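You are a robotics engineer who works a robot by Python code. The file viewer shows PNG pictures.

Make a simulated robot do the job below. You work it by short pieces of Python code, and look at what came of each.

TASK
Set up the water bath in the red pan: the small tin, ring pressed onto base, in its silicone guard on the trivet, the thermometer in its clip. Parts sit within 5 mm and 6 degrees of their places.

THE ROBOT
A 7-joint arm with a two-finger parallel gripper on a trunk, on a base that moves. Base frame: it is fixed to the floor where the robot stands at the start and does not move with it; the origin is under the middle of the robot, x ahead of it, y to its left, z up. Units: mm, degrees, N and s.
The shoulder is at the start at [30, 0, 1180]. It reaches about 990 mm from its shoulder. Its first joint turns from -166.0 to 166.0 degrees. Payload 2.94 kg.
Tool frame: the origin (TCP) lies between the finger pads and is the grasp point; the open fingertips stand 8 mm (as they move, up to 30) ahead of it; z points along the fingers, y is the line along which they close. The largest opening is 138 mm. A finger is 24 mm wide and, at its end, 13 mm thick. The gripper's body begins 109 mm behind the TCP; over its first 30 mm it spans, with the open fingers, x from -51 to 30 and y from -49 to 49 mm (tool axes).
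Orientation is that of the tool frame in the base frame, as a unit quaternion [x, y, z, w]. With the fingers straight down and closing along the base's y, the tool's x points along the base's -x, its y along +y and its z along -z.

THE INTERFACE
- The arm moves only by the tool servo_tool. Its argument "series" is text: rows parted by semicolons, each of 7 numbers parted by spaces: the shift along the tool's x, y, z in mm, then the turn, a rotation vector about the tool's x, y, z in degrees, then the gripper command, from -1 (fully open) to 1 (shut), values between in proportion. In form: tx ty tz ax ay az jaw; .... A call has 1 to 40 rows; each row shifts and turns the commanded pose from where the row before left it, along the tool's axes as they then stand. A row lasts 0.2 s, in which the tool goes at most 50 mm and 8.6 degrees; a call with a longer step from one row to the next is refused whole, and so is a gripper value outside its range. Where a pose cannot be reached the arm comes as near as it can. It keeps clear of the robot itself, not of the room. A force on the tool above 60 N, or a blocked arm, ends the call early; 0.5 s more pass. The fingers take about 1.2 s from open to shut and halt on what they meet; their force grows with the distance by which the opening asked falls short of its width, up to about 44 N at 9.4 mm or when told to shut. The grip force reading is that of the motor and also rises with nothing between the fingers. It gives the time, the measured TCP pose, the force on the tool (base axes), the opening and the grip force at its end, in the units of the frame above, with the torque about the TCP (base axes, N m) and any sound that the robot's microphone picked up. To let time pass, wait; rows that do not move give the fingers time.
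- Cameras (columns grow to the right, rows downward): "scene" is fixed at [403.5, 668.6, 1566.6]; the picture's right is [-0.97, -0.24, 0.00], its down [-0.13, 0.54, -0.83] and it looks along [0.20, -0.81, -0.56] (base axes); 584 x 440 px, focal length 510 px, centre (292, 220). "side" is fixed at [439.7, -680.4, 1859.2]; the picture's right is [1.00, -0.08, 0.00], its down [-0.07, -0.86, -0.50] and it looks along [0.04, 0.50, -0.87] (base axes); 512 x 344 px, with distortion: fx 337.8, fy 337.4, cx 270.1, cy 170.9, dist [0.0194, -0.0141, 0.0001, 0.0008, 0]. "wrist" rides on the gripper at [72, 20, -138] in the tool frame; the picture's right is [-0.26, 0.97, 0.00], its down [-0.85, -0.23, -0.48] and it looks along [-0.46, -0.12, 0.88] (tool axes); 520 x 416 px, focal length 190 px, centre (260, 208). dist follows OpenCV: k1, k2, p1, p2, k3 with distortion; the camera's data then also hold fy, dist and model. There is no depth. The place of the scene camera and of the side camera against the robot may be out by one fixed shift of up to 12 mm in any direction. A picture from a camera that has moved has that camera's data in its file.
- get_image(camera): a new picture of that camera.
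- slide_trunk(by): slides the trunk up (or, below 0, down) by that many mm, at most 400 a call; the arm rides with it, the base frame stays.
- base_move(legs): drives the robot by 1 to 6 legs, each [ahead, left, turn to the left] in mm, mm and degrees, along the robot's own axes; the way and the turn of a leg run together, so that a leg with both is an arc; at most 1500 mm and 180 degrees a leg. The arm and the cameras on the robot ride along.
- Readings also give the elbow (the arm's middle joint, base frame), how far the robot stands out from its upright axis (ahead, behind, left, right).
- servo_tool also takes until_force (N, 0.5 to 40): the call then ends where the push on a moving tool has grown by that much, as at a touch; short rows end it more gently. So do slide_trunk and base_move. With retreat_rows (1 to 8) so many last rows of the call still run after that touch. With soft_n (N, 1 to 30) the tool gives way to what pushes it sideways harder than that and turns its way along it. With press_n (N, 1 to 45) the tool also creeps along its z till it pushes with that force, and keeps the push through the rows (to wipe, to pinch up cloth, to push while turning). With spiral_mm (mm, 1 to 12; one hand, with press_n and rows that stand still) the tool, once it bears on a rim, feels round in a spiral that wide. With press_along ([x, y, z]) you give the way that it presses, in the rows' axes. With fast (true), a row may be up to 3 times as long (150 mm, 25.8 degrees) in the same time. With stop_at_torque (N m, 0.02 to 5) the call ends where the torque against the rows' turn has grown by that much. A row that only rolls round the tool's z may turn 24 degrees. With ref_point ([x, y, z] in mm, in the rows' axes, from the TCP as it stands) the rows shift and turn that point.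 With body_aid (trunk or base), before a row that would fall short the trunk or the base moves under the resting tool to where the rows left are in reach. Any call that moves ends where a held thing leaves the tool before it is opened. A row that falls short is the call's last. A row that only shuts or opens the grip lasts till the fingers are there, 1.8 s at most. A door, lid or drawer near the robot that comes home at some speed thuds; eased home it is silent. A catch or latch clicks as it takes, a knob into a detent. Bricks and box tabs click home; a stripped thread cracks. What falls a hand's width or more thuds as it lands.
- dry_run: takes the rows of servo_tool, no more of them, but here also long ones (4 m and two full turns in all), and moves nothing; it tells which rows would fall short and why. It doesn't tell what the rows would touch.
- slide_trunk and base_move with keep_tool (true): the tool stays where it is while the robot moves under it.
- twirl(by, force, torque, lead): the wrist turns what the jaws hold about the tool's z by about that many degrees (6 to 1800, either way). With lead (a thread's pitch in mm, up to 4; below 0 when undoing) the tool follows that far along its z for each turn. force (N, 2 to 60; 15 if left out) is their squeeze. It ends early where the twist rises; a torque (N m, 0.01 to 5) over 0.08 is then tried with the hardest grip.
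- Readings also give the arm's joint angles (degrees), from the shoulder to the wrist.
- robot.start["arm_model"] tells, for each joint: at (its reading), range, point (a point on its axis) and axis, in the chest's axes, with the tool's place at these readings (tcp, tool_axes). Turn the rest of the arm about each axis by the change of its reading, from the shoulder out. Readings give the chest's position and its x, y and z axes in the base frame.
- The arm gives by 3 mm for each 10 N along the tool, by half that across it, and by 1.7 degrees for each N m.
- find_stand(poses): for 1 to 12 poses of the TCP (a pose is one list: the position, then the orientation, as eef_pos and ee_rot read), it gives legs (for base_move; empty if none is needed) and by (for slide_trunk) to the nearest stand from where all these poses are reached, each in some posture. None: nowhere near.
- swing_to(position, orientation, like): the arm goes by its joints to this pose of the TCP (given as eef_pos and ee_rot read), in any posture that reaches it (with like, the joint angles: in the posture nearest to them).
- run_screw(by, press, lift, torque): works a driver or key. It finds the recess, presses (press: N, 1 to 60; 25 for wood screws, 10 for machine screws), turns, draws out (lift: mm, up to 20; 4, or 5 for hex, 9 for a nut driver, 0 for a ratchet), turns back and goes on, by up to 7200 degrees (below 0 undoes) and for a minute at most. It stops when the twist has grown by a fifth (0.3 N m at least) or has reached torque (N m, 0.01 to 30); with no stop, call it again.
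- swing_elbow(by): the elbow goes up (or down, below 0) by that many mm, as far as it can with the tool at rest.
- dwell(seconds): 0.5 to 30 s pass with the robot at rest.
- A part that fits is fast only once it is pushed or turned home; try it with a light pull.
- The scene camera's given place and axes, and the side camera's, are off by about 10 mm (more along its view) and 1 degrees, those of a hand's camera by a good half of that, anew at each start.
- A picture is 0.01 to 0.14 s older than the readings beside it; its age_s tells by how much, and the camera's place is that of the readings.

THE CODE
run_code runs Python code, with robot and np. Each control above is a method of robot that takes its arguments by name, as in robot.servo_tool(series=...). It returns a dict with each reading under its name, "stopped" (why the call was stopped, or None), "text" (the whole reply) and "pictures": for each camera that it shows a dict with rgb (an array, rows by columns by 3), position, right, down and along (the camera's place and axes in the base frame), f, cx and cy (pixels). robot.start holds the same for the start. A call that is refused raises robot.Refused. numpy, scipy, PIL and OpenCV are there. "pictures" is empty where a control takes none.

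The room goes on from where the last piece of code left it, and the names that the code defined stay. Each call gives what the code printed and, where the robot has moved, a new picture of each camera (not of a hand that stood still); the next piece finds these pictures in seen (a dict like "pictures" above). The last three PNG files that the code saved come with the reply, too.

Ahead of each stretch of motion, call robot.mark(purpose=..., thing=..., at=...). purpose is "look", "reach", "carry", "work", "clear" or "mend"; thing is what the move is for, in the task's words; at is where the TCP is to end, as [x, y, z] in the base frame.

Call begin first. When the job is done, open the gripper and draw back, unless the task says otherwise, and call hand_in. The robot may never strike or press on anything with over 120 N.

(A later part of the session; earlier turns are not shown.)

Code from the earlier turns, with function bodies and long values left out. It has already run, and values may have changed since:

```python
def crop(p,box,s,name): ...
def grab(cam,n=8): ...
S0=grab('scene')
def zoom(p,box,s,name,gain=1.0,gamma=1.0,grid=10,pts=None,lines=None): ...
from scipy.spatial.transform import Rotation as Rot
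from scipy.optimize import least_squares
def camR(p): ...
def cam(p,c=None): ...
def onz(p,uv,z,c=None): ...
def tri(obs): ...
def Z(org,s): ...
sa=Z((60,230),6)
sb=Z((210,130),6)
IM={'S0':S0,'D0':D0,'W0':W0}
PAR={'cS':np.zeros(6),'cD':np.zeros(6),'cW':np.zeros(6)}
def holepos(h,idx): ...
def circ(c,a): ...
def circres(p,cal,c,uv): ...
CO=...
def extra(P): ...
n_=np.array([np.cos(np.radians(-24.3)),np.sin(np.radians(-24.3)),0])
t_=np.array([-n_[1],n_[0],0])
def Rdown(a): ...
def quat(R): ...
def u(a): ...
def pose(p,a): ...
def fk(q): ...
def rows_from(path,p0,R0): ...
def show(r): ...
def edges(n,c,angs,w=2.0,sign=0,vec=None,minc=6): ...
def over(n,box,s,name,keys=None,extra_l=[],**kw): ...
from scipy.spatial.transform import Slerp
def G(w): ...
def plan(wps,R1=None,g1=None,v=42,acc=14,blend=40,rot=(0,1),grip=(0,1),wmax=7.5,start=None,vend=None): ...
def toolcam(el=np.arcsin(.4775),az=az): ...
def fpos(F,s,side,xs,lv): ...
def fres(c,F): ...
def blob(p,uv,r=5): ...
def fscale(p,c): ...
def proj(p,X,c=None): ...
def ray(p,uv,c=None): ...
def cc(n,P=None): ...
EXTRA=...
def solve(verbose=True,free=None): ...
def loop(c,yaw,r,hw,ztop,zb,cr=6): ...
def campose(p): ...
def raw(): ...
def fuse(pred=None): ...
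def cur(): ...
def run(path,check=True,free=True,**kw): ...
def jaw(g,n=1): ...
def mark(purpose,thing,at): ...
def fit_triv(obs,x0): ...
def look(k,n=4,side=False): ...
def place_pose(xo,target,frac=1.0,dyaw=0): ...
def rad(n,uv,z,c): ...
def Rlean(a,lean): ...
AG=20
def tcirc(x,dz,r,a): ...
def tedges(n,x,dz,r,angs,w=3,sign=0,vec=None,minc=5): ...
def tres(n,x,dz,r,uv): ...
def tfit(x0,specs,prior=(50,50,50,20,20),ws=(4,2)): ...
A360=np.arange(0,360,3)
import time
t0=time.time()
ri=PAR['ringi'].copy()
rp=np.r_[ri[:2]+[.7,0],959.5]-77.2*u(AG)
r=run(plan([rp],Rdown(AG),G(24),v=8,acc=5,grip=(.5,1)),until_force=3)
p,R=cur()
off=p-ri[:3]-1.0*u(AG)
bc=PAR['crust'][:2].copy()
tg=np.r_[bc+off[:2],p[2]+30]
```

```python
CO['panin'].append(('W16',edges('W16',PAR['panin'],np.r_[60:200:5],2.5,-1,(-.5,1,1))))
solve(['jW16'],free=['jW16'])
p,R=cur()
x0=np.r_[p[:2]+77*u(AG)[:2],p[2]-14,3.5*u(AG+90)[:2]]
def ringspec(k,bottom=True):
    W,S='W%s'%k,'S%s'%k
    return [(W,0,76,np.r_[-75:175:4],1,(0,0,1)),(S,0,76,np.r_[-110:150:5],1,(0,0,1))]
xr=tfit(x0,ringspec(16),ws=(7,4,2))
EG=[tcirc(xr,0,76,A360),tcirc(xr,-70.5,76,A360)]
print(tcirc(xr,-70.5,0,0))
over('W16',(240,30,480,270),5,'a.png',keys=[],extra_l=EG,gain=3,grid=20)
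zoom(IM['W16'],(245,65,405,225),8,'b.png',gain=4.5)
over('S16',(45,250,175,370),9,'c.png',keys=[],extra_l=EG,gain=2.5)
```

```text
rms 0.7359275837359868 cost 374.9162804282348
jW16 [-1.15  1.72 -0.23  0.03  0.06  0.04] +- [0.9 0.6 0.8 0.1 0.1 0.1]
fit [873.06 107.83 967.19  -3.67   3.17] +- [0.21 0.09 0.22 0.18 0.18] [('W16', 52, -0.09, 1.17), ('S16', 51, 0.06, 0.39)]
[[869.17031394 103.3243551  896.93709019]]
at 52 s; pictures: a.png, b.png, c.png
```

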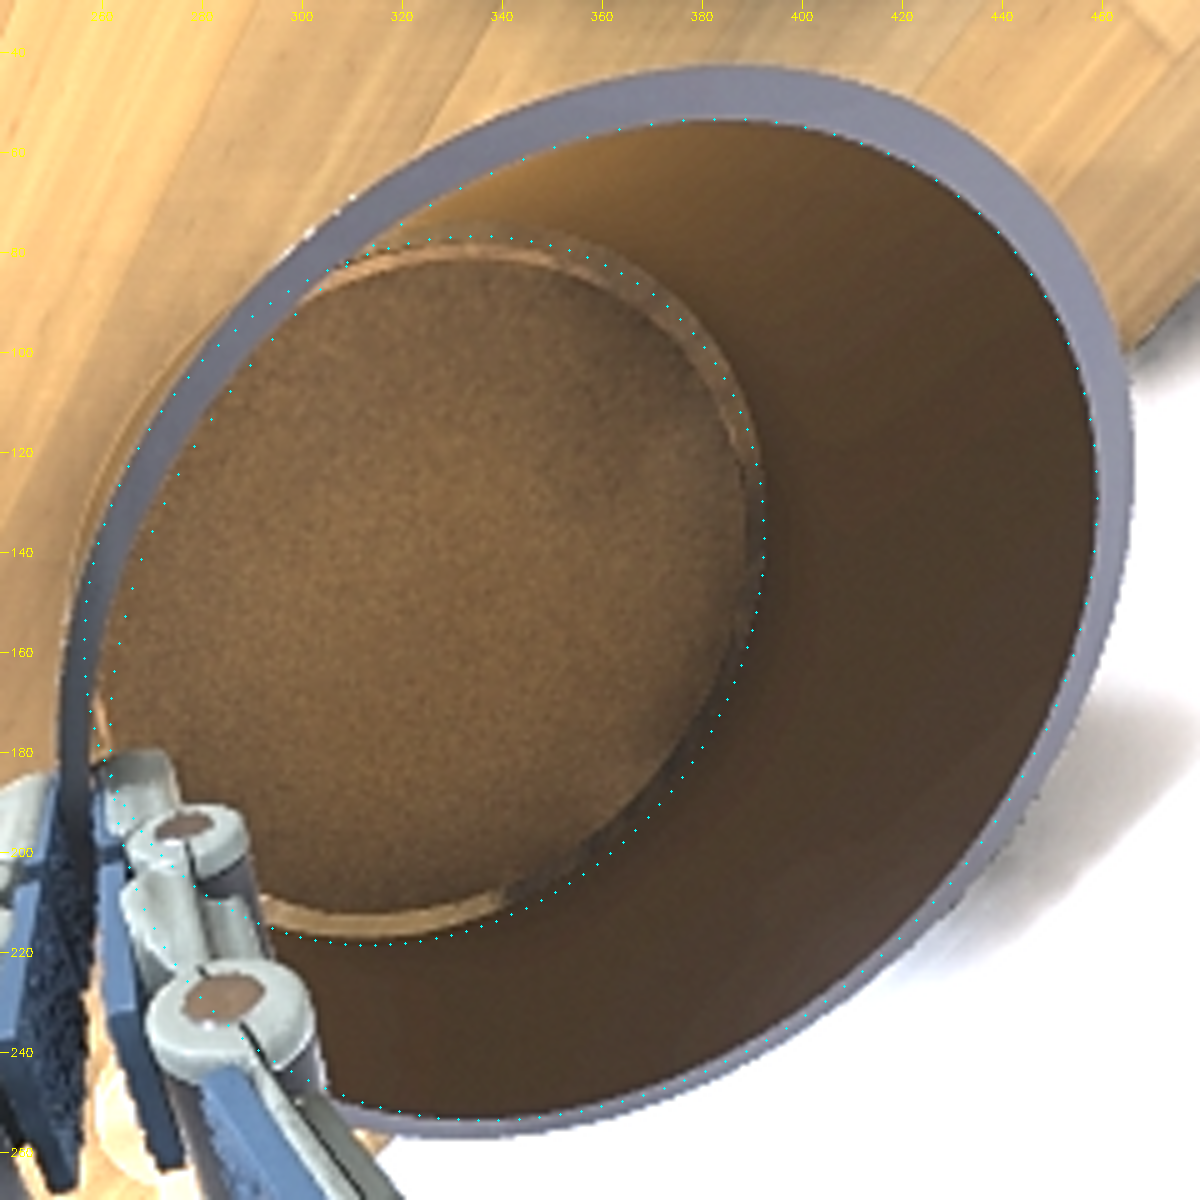

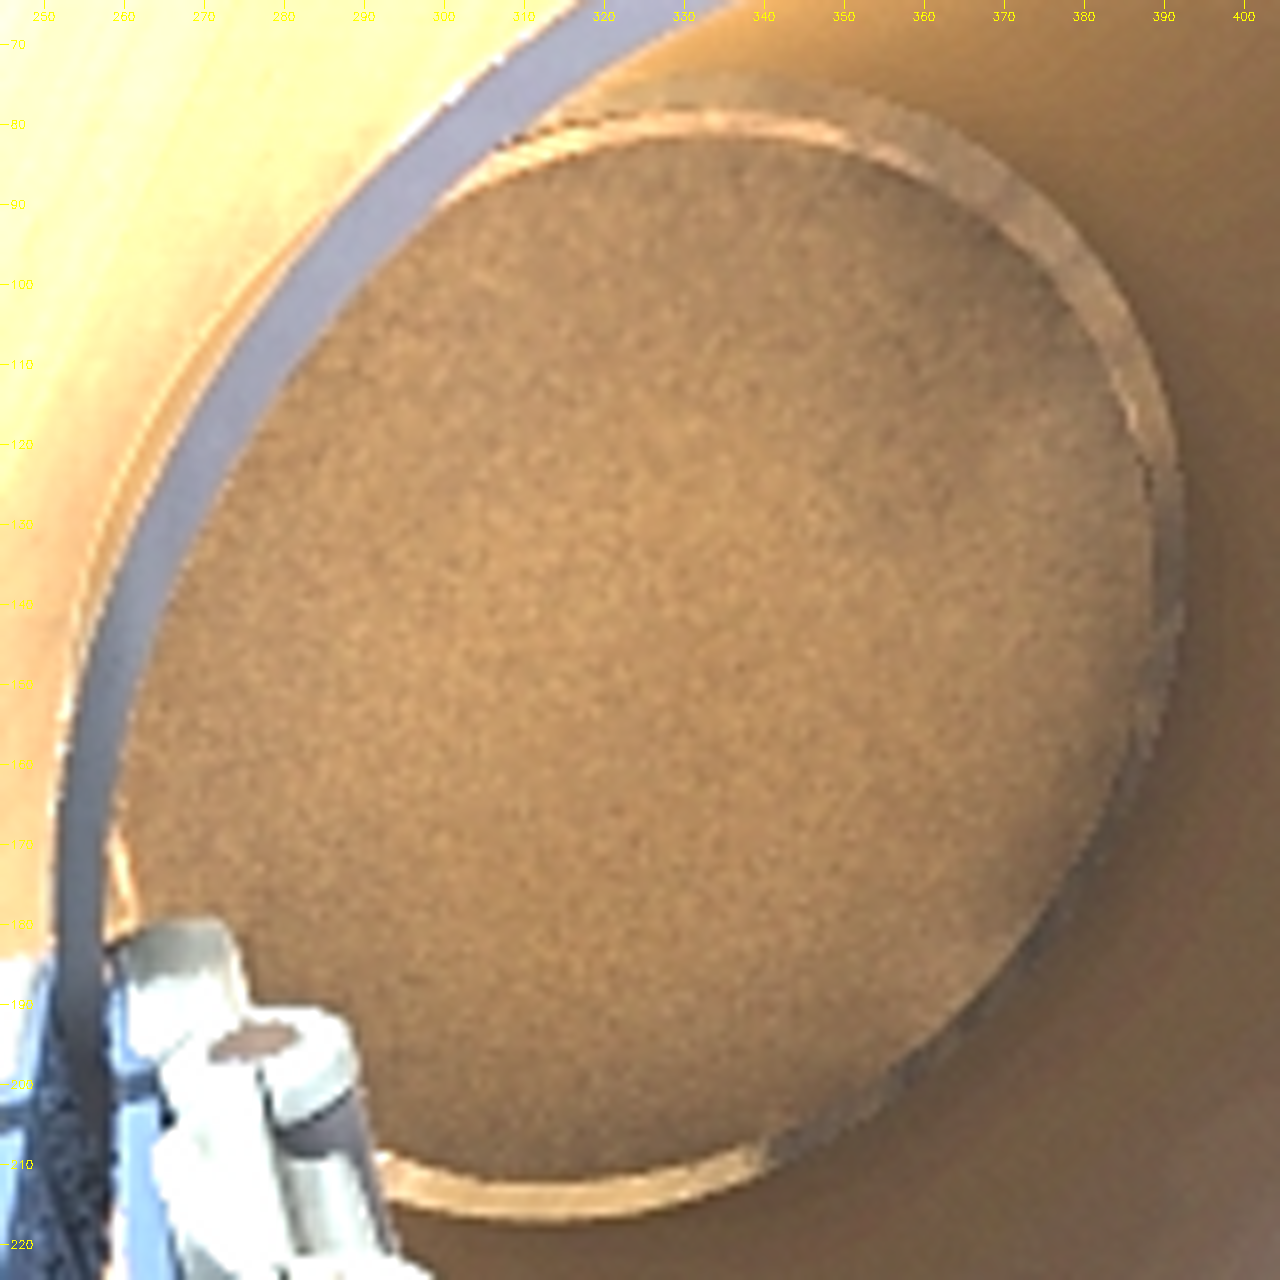

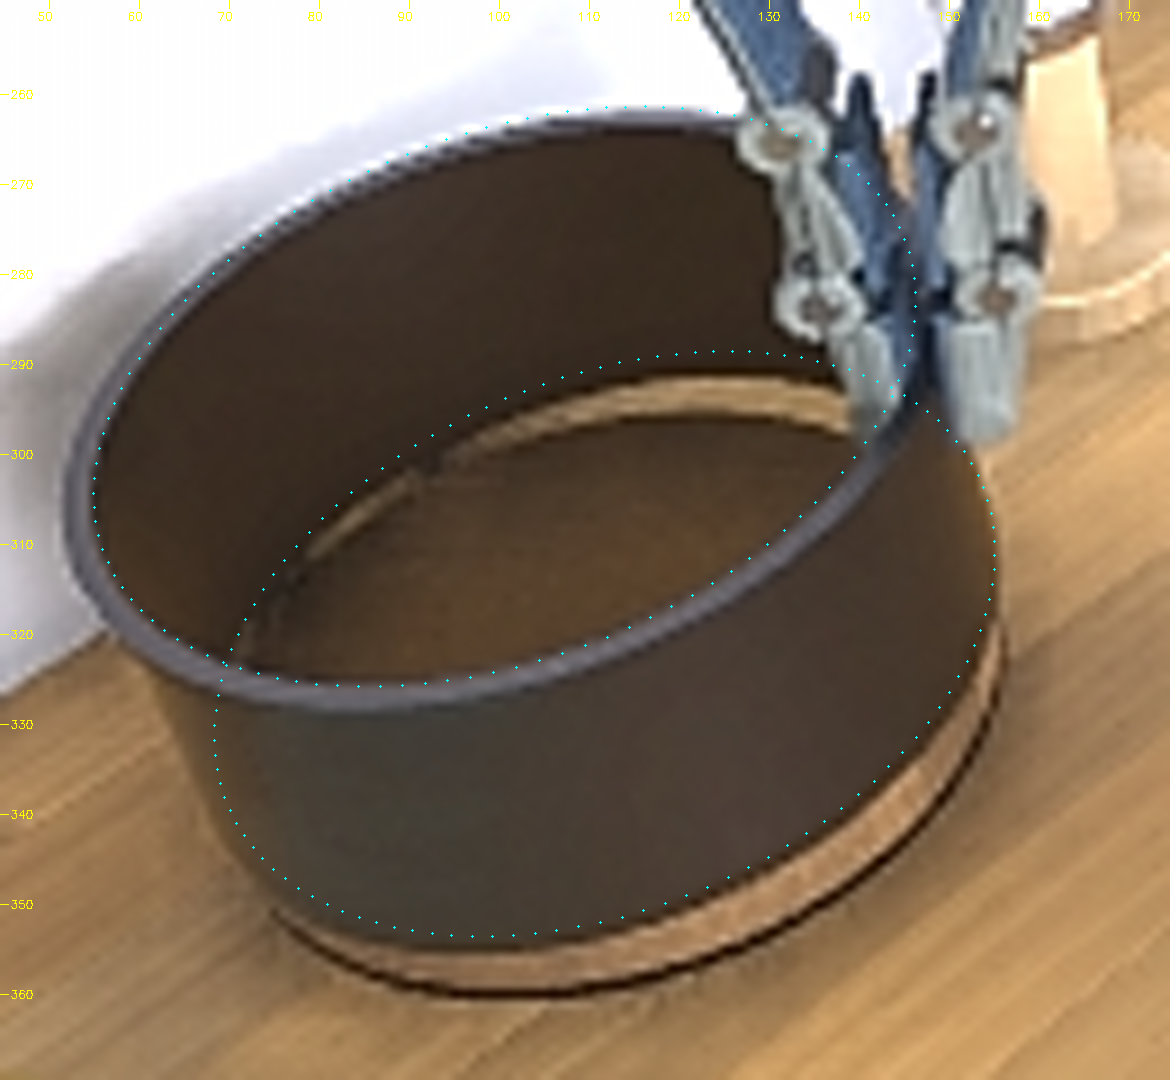

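```python
za=Z((240,30),5);zb=Z((245,65),8);zc=Z((45,250),9)
E=[('W16',0,za((720,119),(900,160),(1030,280),(1098,500),(1040,740),(900,945),(700,1078),(480,1119),(400,219),(300,302),(200,418),(130,560),(97,700))),
('W16',1,zb((900,105),(1040,203),(1140,350),(1186,540),(1160,730),(1060,920),(900,1092),(760,1172),(560,1220),(400,1195))),
('S16',0,zc((640,126),(450,150),(300,222),(170,335),(97,500),(140,610),(250,672),(380,684),(560,655),(720,580),(820,495))),
('S16',1,zc((740,376),(600,392),(500,428),(340,527),(830,387)))]
crW=zb((470,192),(600,152),(730,137),(860,153),(1000,222),(1100,345),(1155,540),(1130,740),(1030,930),(900,1066),(750,1146),(560,1182),(400,1158),(133,885))
CO['crust'].append(('W16',crW)); CO['crust'].append(('S16',zc((700,414),(580,427),(500,450),(820,431))))
# drop the vague early crust picks on the near side, use sharp silhouettes
CO['crust']=[(n,uv) for n,uv in CO['crust'] if n not in('W2','W4','W5')]
for n in ('W2','W4','W5','W6'):
    CO['crust'].append((n,edges(n,PAR['crust'],np.r_[-70:60:5],2.5,0,minc=3)))
    CO['baseb'].append((n,edges(n,PAR['baseb'],np.r_[100:130:4,205:262:4],2.5,1)))
solve(['crust','baseb','jW16'],free=['crust','baseb','jW16'])
for EE in (E[:2],E[2:],E):
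    s=least_squares(lambda y:np.r_[np.concatenate([tres(n,y[:5],-y[5]*b,y[6],uv)/.4 for n,b,uv in EE]),(y[5]-71)/1,(y[6]-76.1)/.2],np.r_[xr,71,76]);y=s.x
    print(y.round(2),np.sqrt(np.mean(s.fun**2)).round(2),'bottom',tcirc(y,-y[5],0,0).round(2))
xr=y[:5]
def ringspec(k):
    W,S='W%s'%k,'S%s'%k
    return [(W,0,76.1,np.r_[-75:165:4],1,(-1,0,2)),(S,0,76.1,np.r_[-110:150:5],1,(0,0,1))]
xr=tfit(xr,ringspec(16)+[('W16',-71,76.1,np.r_[-105:-45:3],-1,None),('S16',-71,76.1,np.r_[-140:-85:3],-1,None)],ws=(1.5,1.5))
print(tcirc(xr,-71,0,0))
EG=[tcirc(xr,0,76.1,A360),tcirc(xr,-71,76.1,A360)]
over('W16',(240,30,480,270),5,'a.png',keys=['crust'],extra_l=EG,gain=3,grid=20)
over('W6',(345,180,495,295),8,'b.png',keys=['crust','baseb'],gain=2)
zoom(IM['W6'],(350,185,430,265),14,'c.png',gain=2.5)
```

```text
rms 0.741285925200714 cost 409.44124721754133
crust [870.4  105.14 889.54  73.28] +- [0.3 0.2 0.3 0.2]
baseb [870.4 105.  878.2  76.4] +- [0.3 0.1 0.3 0.2]
jW16 [-0.29  0.29 -1.64  0.04  0.08 -0.11] +- [0.5 0.4 0.3 0.1 0.1 0.1]
[871.43 108.75 969.08  -1.72   2.62  71.71  76.07] 1.58 bottom [[868.16 106.6  897.47]]
[875.46 105.07 962.02  -2.22   3.69  71.77  76.07] 0.57 bottom [[870.84 102.3  890.45]]
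[871.99 108.78 967.84  -1.75   2.58  72.31  76.39] 1.92 bottom [[868.74 106.58 895.64]]
fit [872.26 109.32 967.8   -2.12   2.8 ] +- [0.14 0.07 0.14 0.09 0.12] [('W16', 58, 0.05, 0.25), ('S16', 51, -0.2, 0.48), ('W16', 16, 0.0, 0.21), ('S16', 6, 0.95, 0.13)]
[[868.79306219 106.69773733 896.93056581]]
at 52 s; pictures: a.png, b.png, c.png
```

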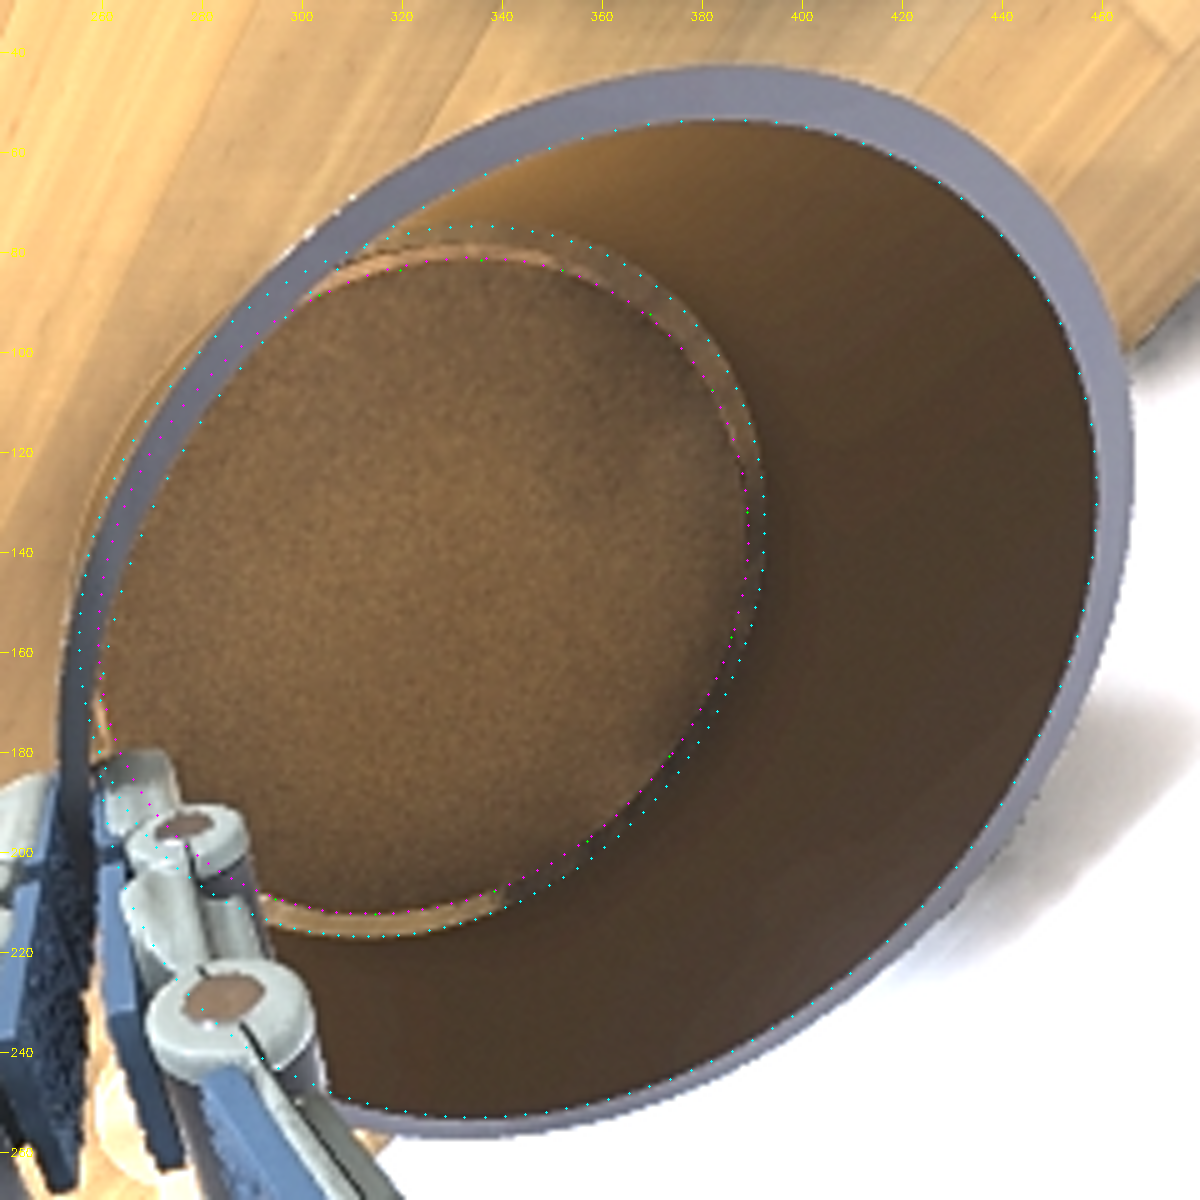

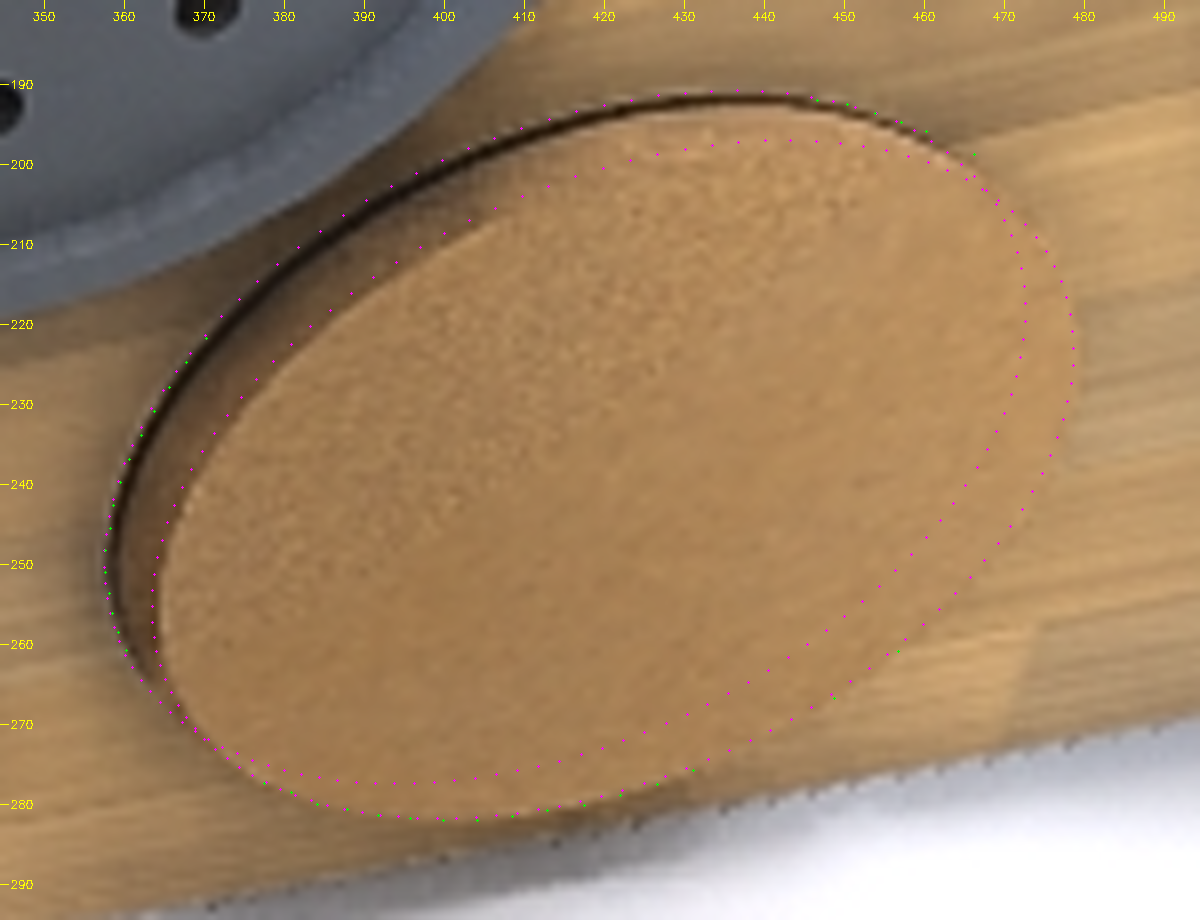

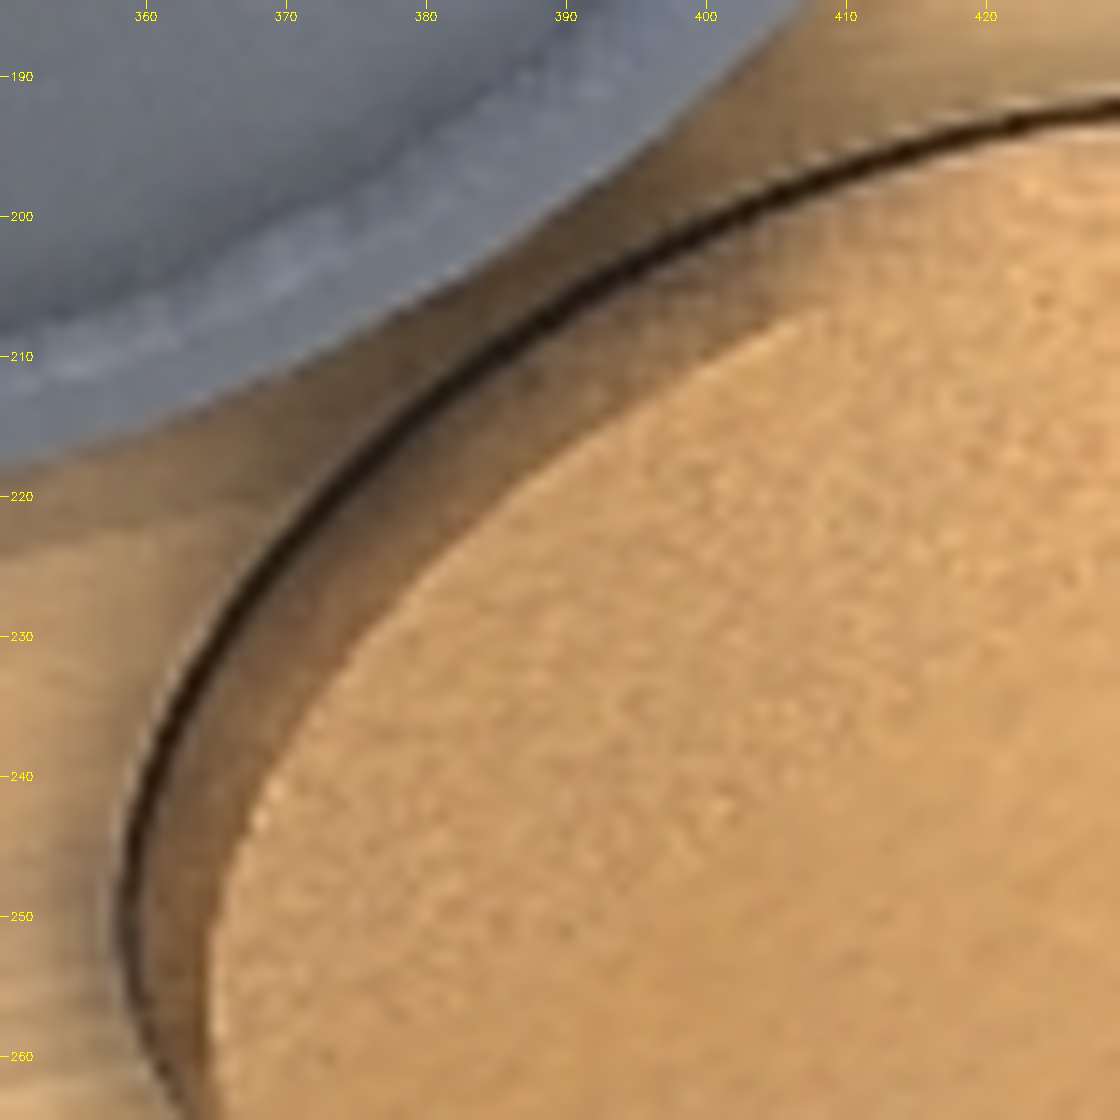

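```python
bc=PAR['crust'][:2].copy()
xb=np.r_[868.6,106.6,897,-1.95,2.75]
pt,Rt=place_pose(xb,np.r_[bc,892.5],1.0)
p,R=cur();sl=Slerp([0,1],Rot.from_matrix([R,Rt]))
r=run([(p+(pt-p)*s,sl(s).as_matrix(),1) for s in (.25,.55,.85,1)],until_force=3)
look(17,8);PAR['jW17']=np.zeros(6)
def relfit(k,x0):
    W='W%s'%k
    x=tfit(x0,[(W,0,76.1,np.r_[-75:165:4],1,(-1,0,2)),(W,-71,76.1,np.r_[-105:-45:3],-1,None)],ws=(3,1.5)); return x
zoom(IM['W17'],(245,65,405,225),8,'b.png',gain=4.5)
zoom(IM['S17'],(45,250,175,370),9,'c.png',gain=2.5)
xr=relfit(17,np.r_[bc,964.5,0,0])
EG=[tcirc(xr,0,76.1,A360),tcirc(xr,-71,76.1,A360)]
over('W17',(240,30,480,270),5,'a.png',keys=['crust'],extra_l=EG,gain=3,grid=20)
```

```text
{'stopped': None, 't': 53.1, 'eef_pos': [792.2, 76.0, 973.4], 'ee_rot': [0.572, 0.819, 0.032, 0.013], 'ft_force': [0.8, 0.8, -1.5], 'ft_torque': [-0.04, 0.09, -0.01], 'finger_gap': 5.5, 'finger_force': 43.0, 'joint angles': [-18.5, 42.5, -19.6, 86.4, 19.4, 50.8, 62.0]}
  >> joints allow a turn about the tool's z of: [130.0, -280.0]
  eef [792.2  76.  973.4] cam [792.9  76.  973. ] aim [794.6  76.2 975.5] z-axis [ 0.0585  0.0375 -0.9976] yaw 20.0
fit [865.06 101.31 969.04   2.71   0.57] +- [0.29 0.21 0.38 0.18 0.25] [('W17', 37, -0.1, 0.47), ('W17', 17, 0.12, 0.15)]
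at 53 s; pictures: scene, wrist, side, b.png, c.png, a.png
```

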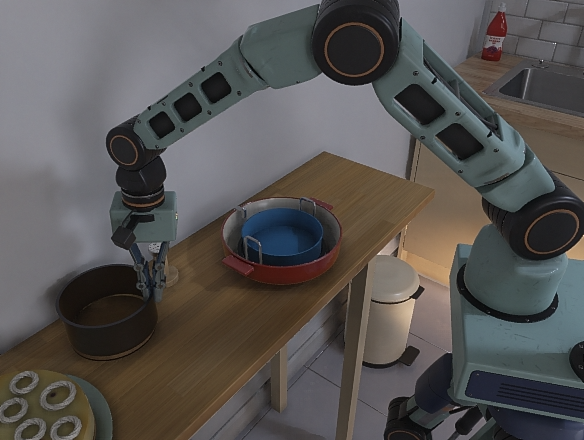

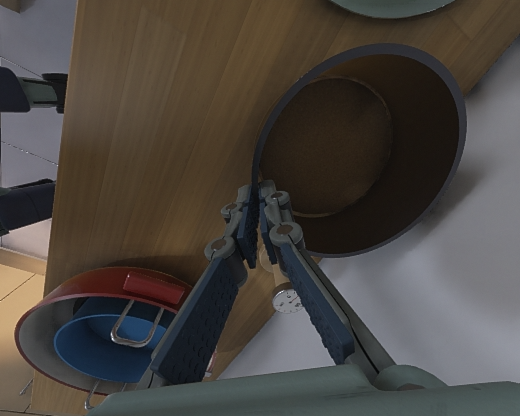

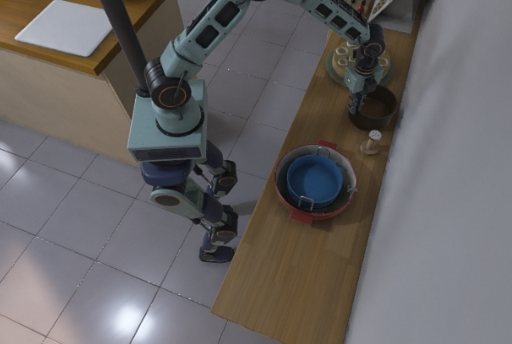

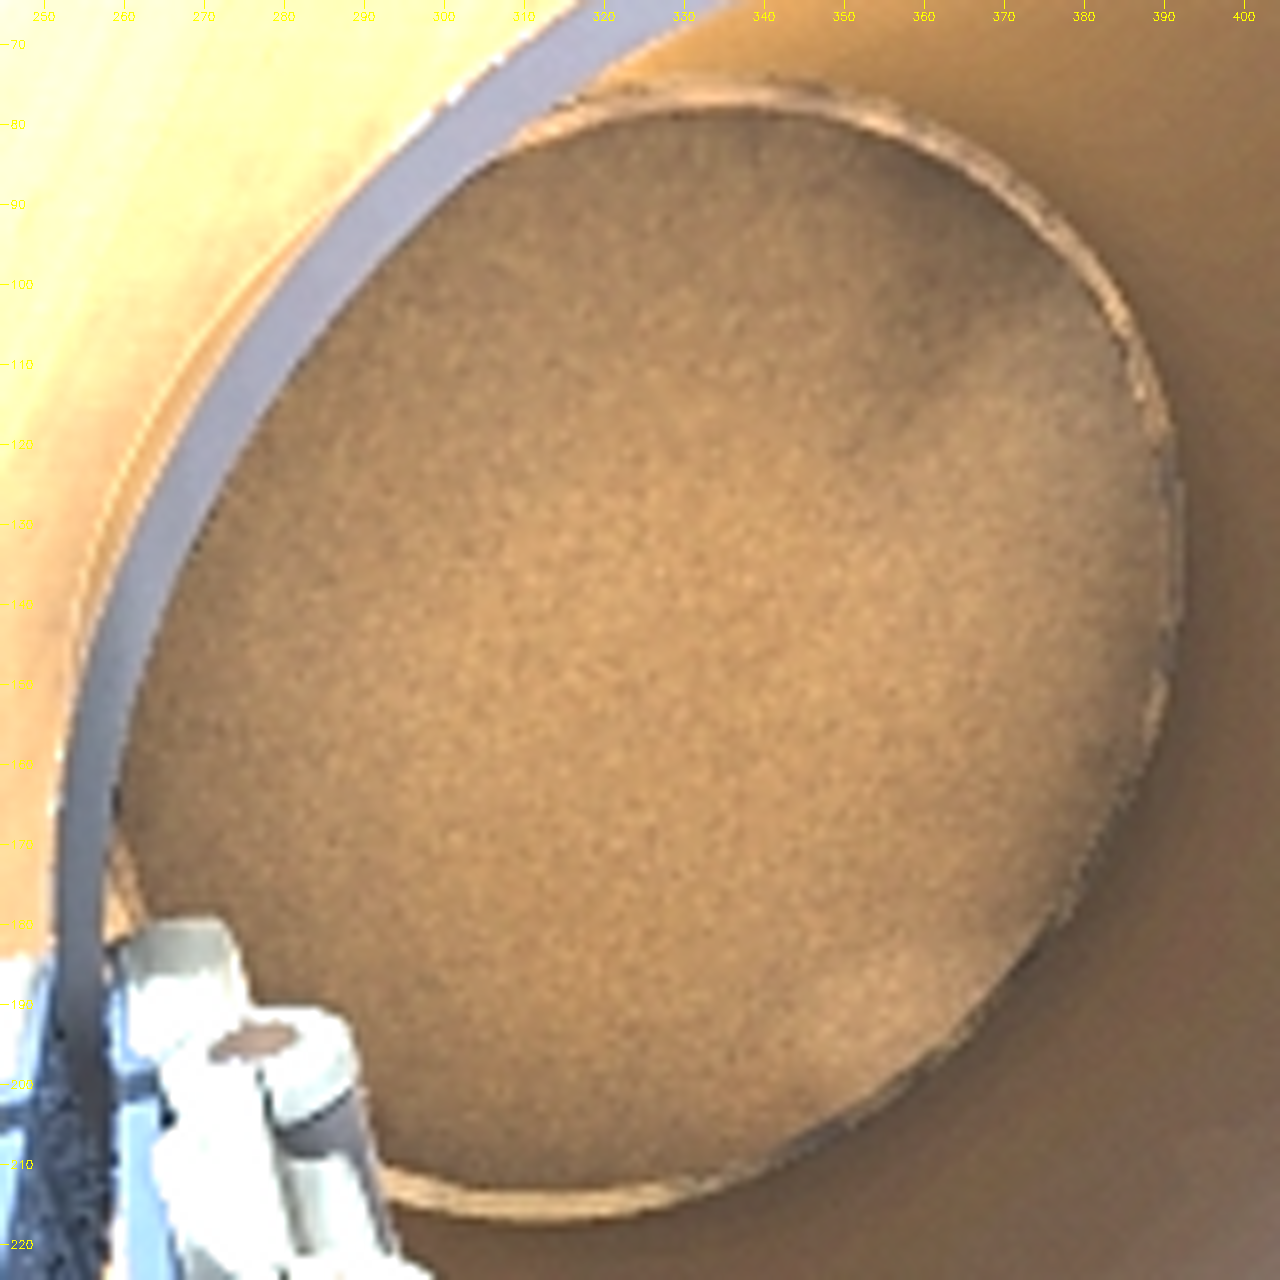

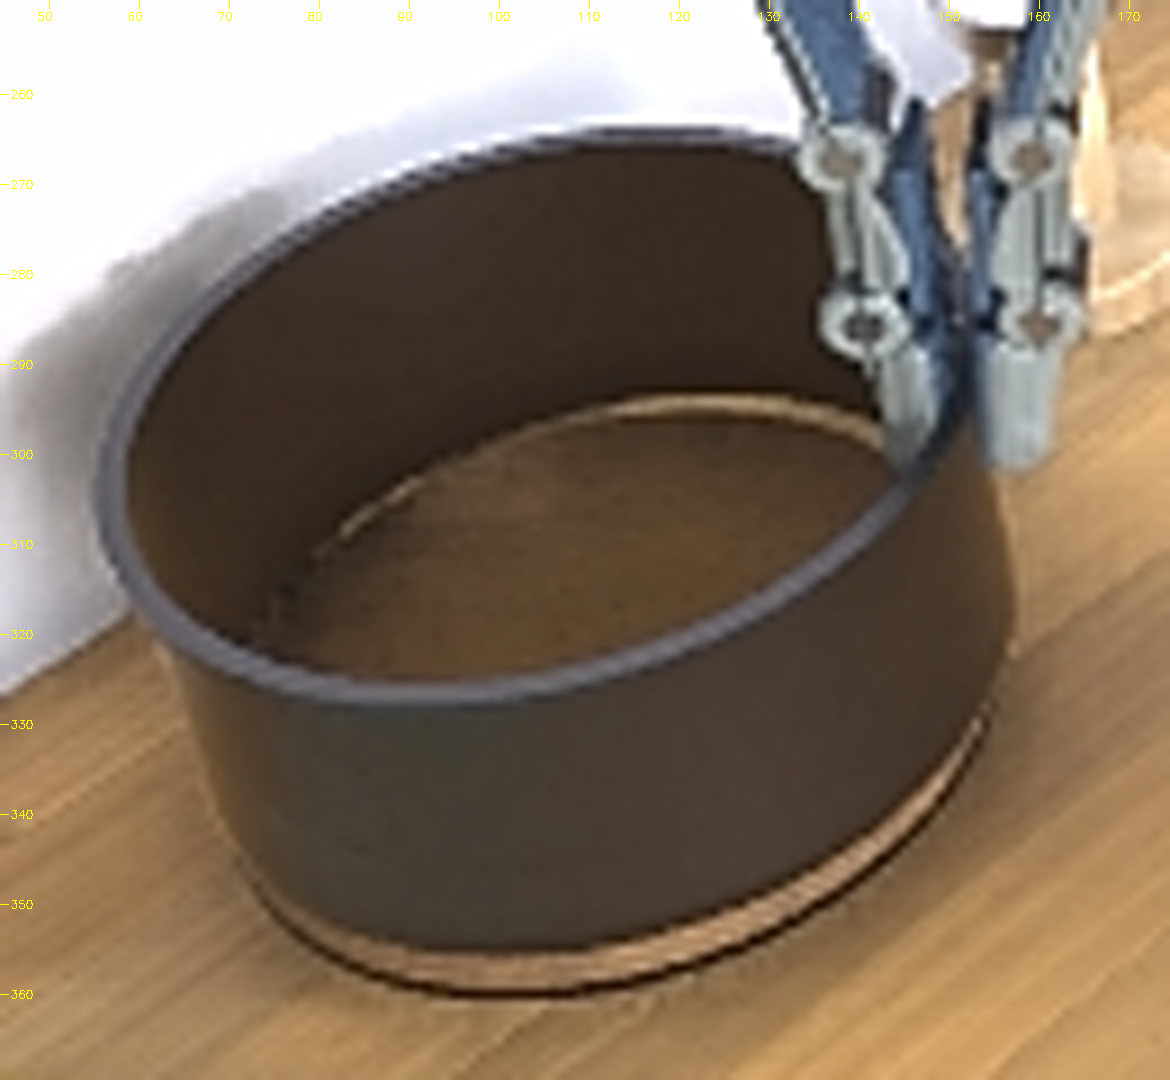

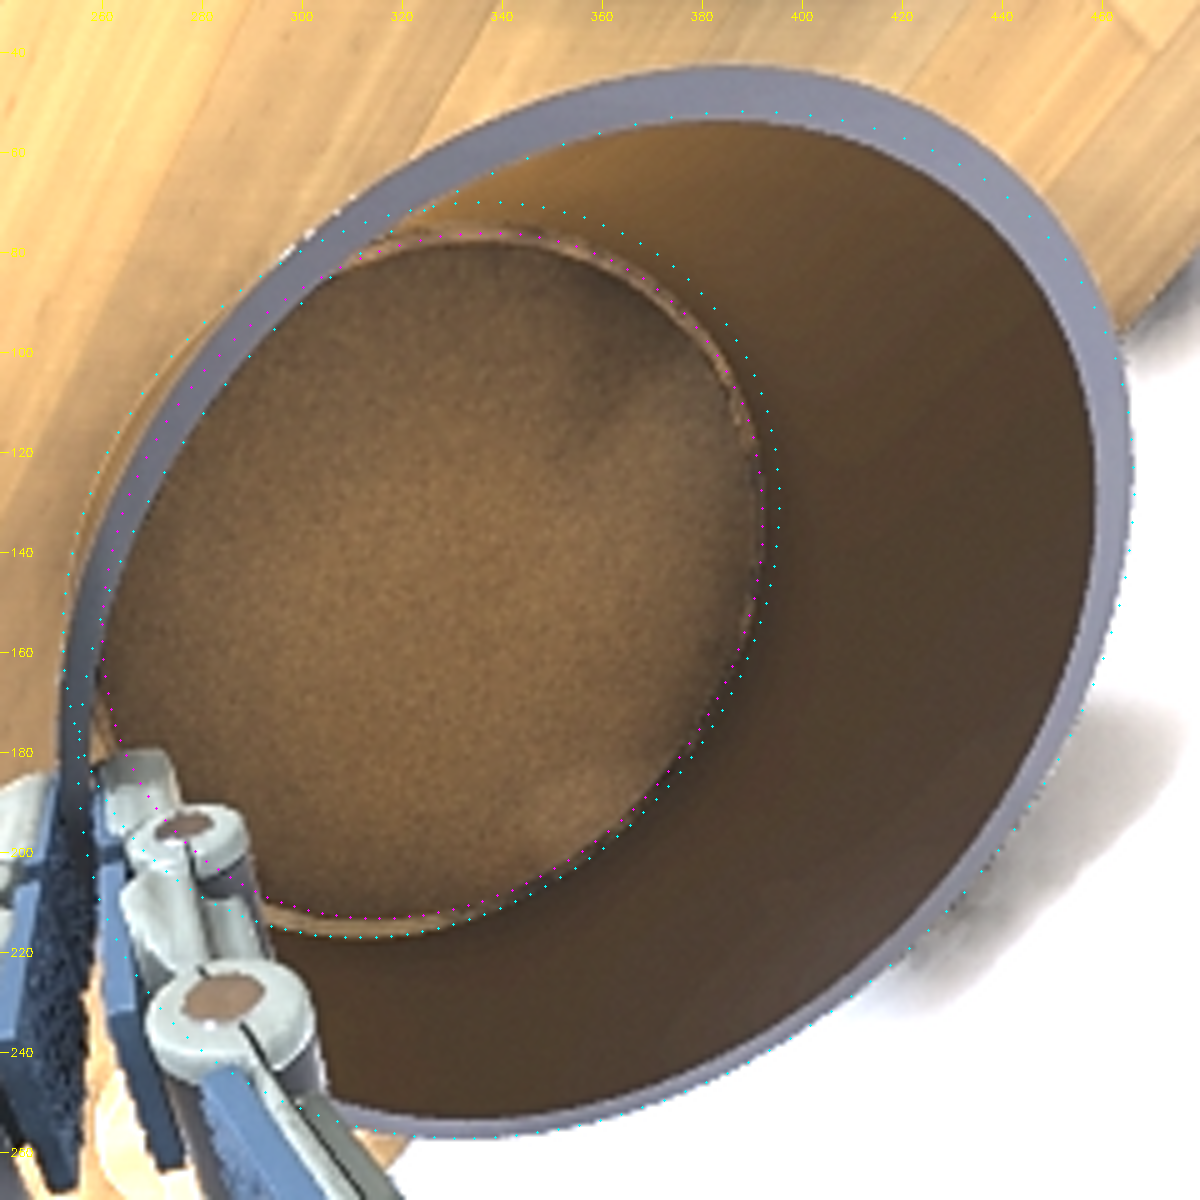

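```python
x16=np.r_[871.43,108.75,969.08,-1.72,2.62]
topW=tedges('W16',x16,0,76.1,np.r_[-75:165:4],1.5,1,(-1,0,2)); botW=np.r_[E[1][2],zb((720,72))]
CO['crust'].append(('W17',zb((500,160),(620,121),(740,110),(880,132),(1010,200),(1100,305),(1165,540),(1140,740),(1030,945),(900,1077),(700,1177),(560,1192),(400,1169),(140,890))))
solve(['jW17'],free=['jW17'])
def ringpose(n,top,bot,x0,H=71.5):
    s=least_squares(lambda y:np.r_[tres(n,y,0,76.1,top)/.6,tres(n,y,-H,76.3,bot)/.4],x0);y=s.x
    print(y.round(2),np.sqrt(np.mean(s.fun**2)).round(2),'bottom',tcirc(y,-H,0,0).round(2));return y
xr=ringpose('W17',topW,botW,np.r_[bc,964.5,0,0]);print(bc)
```

```text
rms 0.7394093850914982 cost 412.3693936180642
jW17 [ 0.63 -0.84 -1.09  0.02  0.03  0.  ] +- [0.4 0.4 0.4 0.1 0.1 0.1]
[868.29 104.29 962.74   0.42   0.24] 0.46 bottom [[867.98 104.81 891.24]]
[870.39936002 105.13823686]
at 53 s; pictures: none, as the robot has not moved
```

```python
p,R=cur();d=np.array([2.2,.3,0])
mark('work','ring onto base',p+d-[0,0,13])
r=run([(p+d*.6,R,1)]+[(p+d-[0,0,.5+1.5*k],R,1) for k in range(0,11)],until_force=3)
look(18,8);PAR['jW18']=np.zeros(6)
zoom(IM['W18'],(245,65,405,225),8,'b.png',gain=4.5)
zoom(IM['S18'],(45,250,175,370),9,'c.png',gain=2.5)
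zoom(IM['W18'],(240,30,480,270),5,'a.png',gain=3,grid=20,lines=[(topW,(0,255,255)),(botW,(0,255,255))])
```

```text
{'stopped': None, 't': 55.8, 'eef_pos': [794.4, 75.2, 960.3], 'ee_rot': [0.572, 0.819, 0.032, 0.016], 'ft_force': [-0.6, -0.2, 0.3], 'ft_torque': [-0.07, -0.01, 0.04], 'finger_gap': 5.5, 'finger_force': 42.7, 'joint angles': [-18.3, 43.7, -19.2, 86.5, 19.7, 49.3, 61.7]}
  >> joints allow a turn about the tool's z of: [130.0, -280.0]
  eef [794.4  75.2 960.3] cam [794.4  77.2 959.6] aim [795.4  76.3 958.5] z-axis [ 0.0626  0.0362 -0.9974] yaw 20.09
at 56 s; pictures: scene, wrist, side, b.png, c.png, a.png
```

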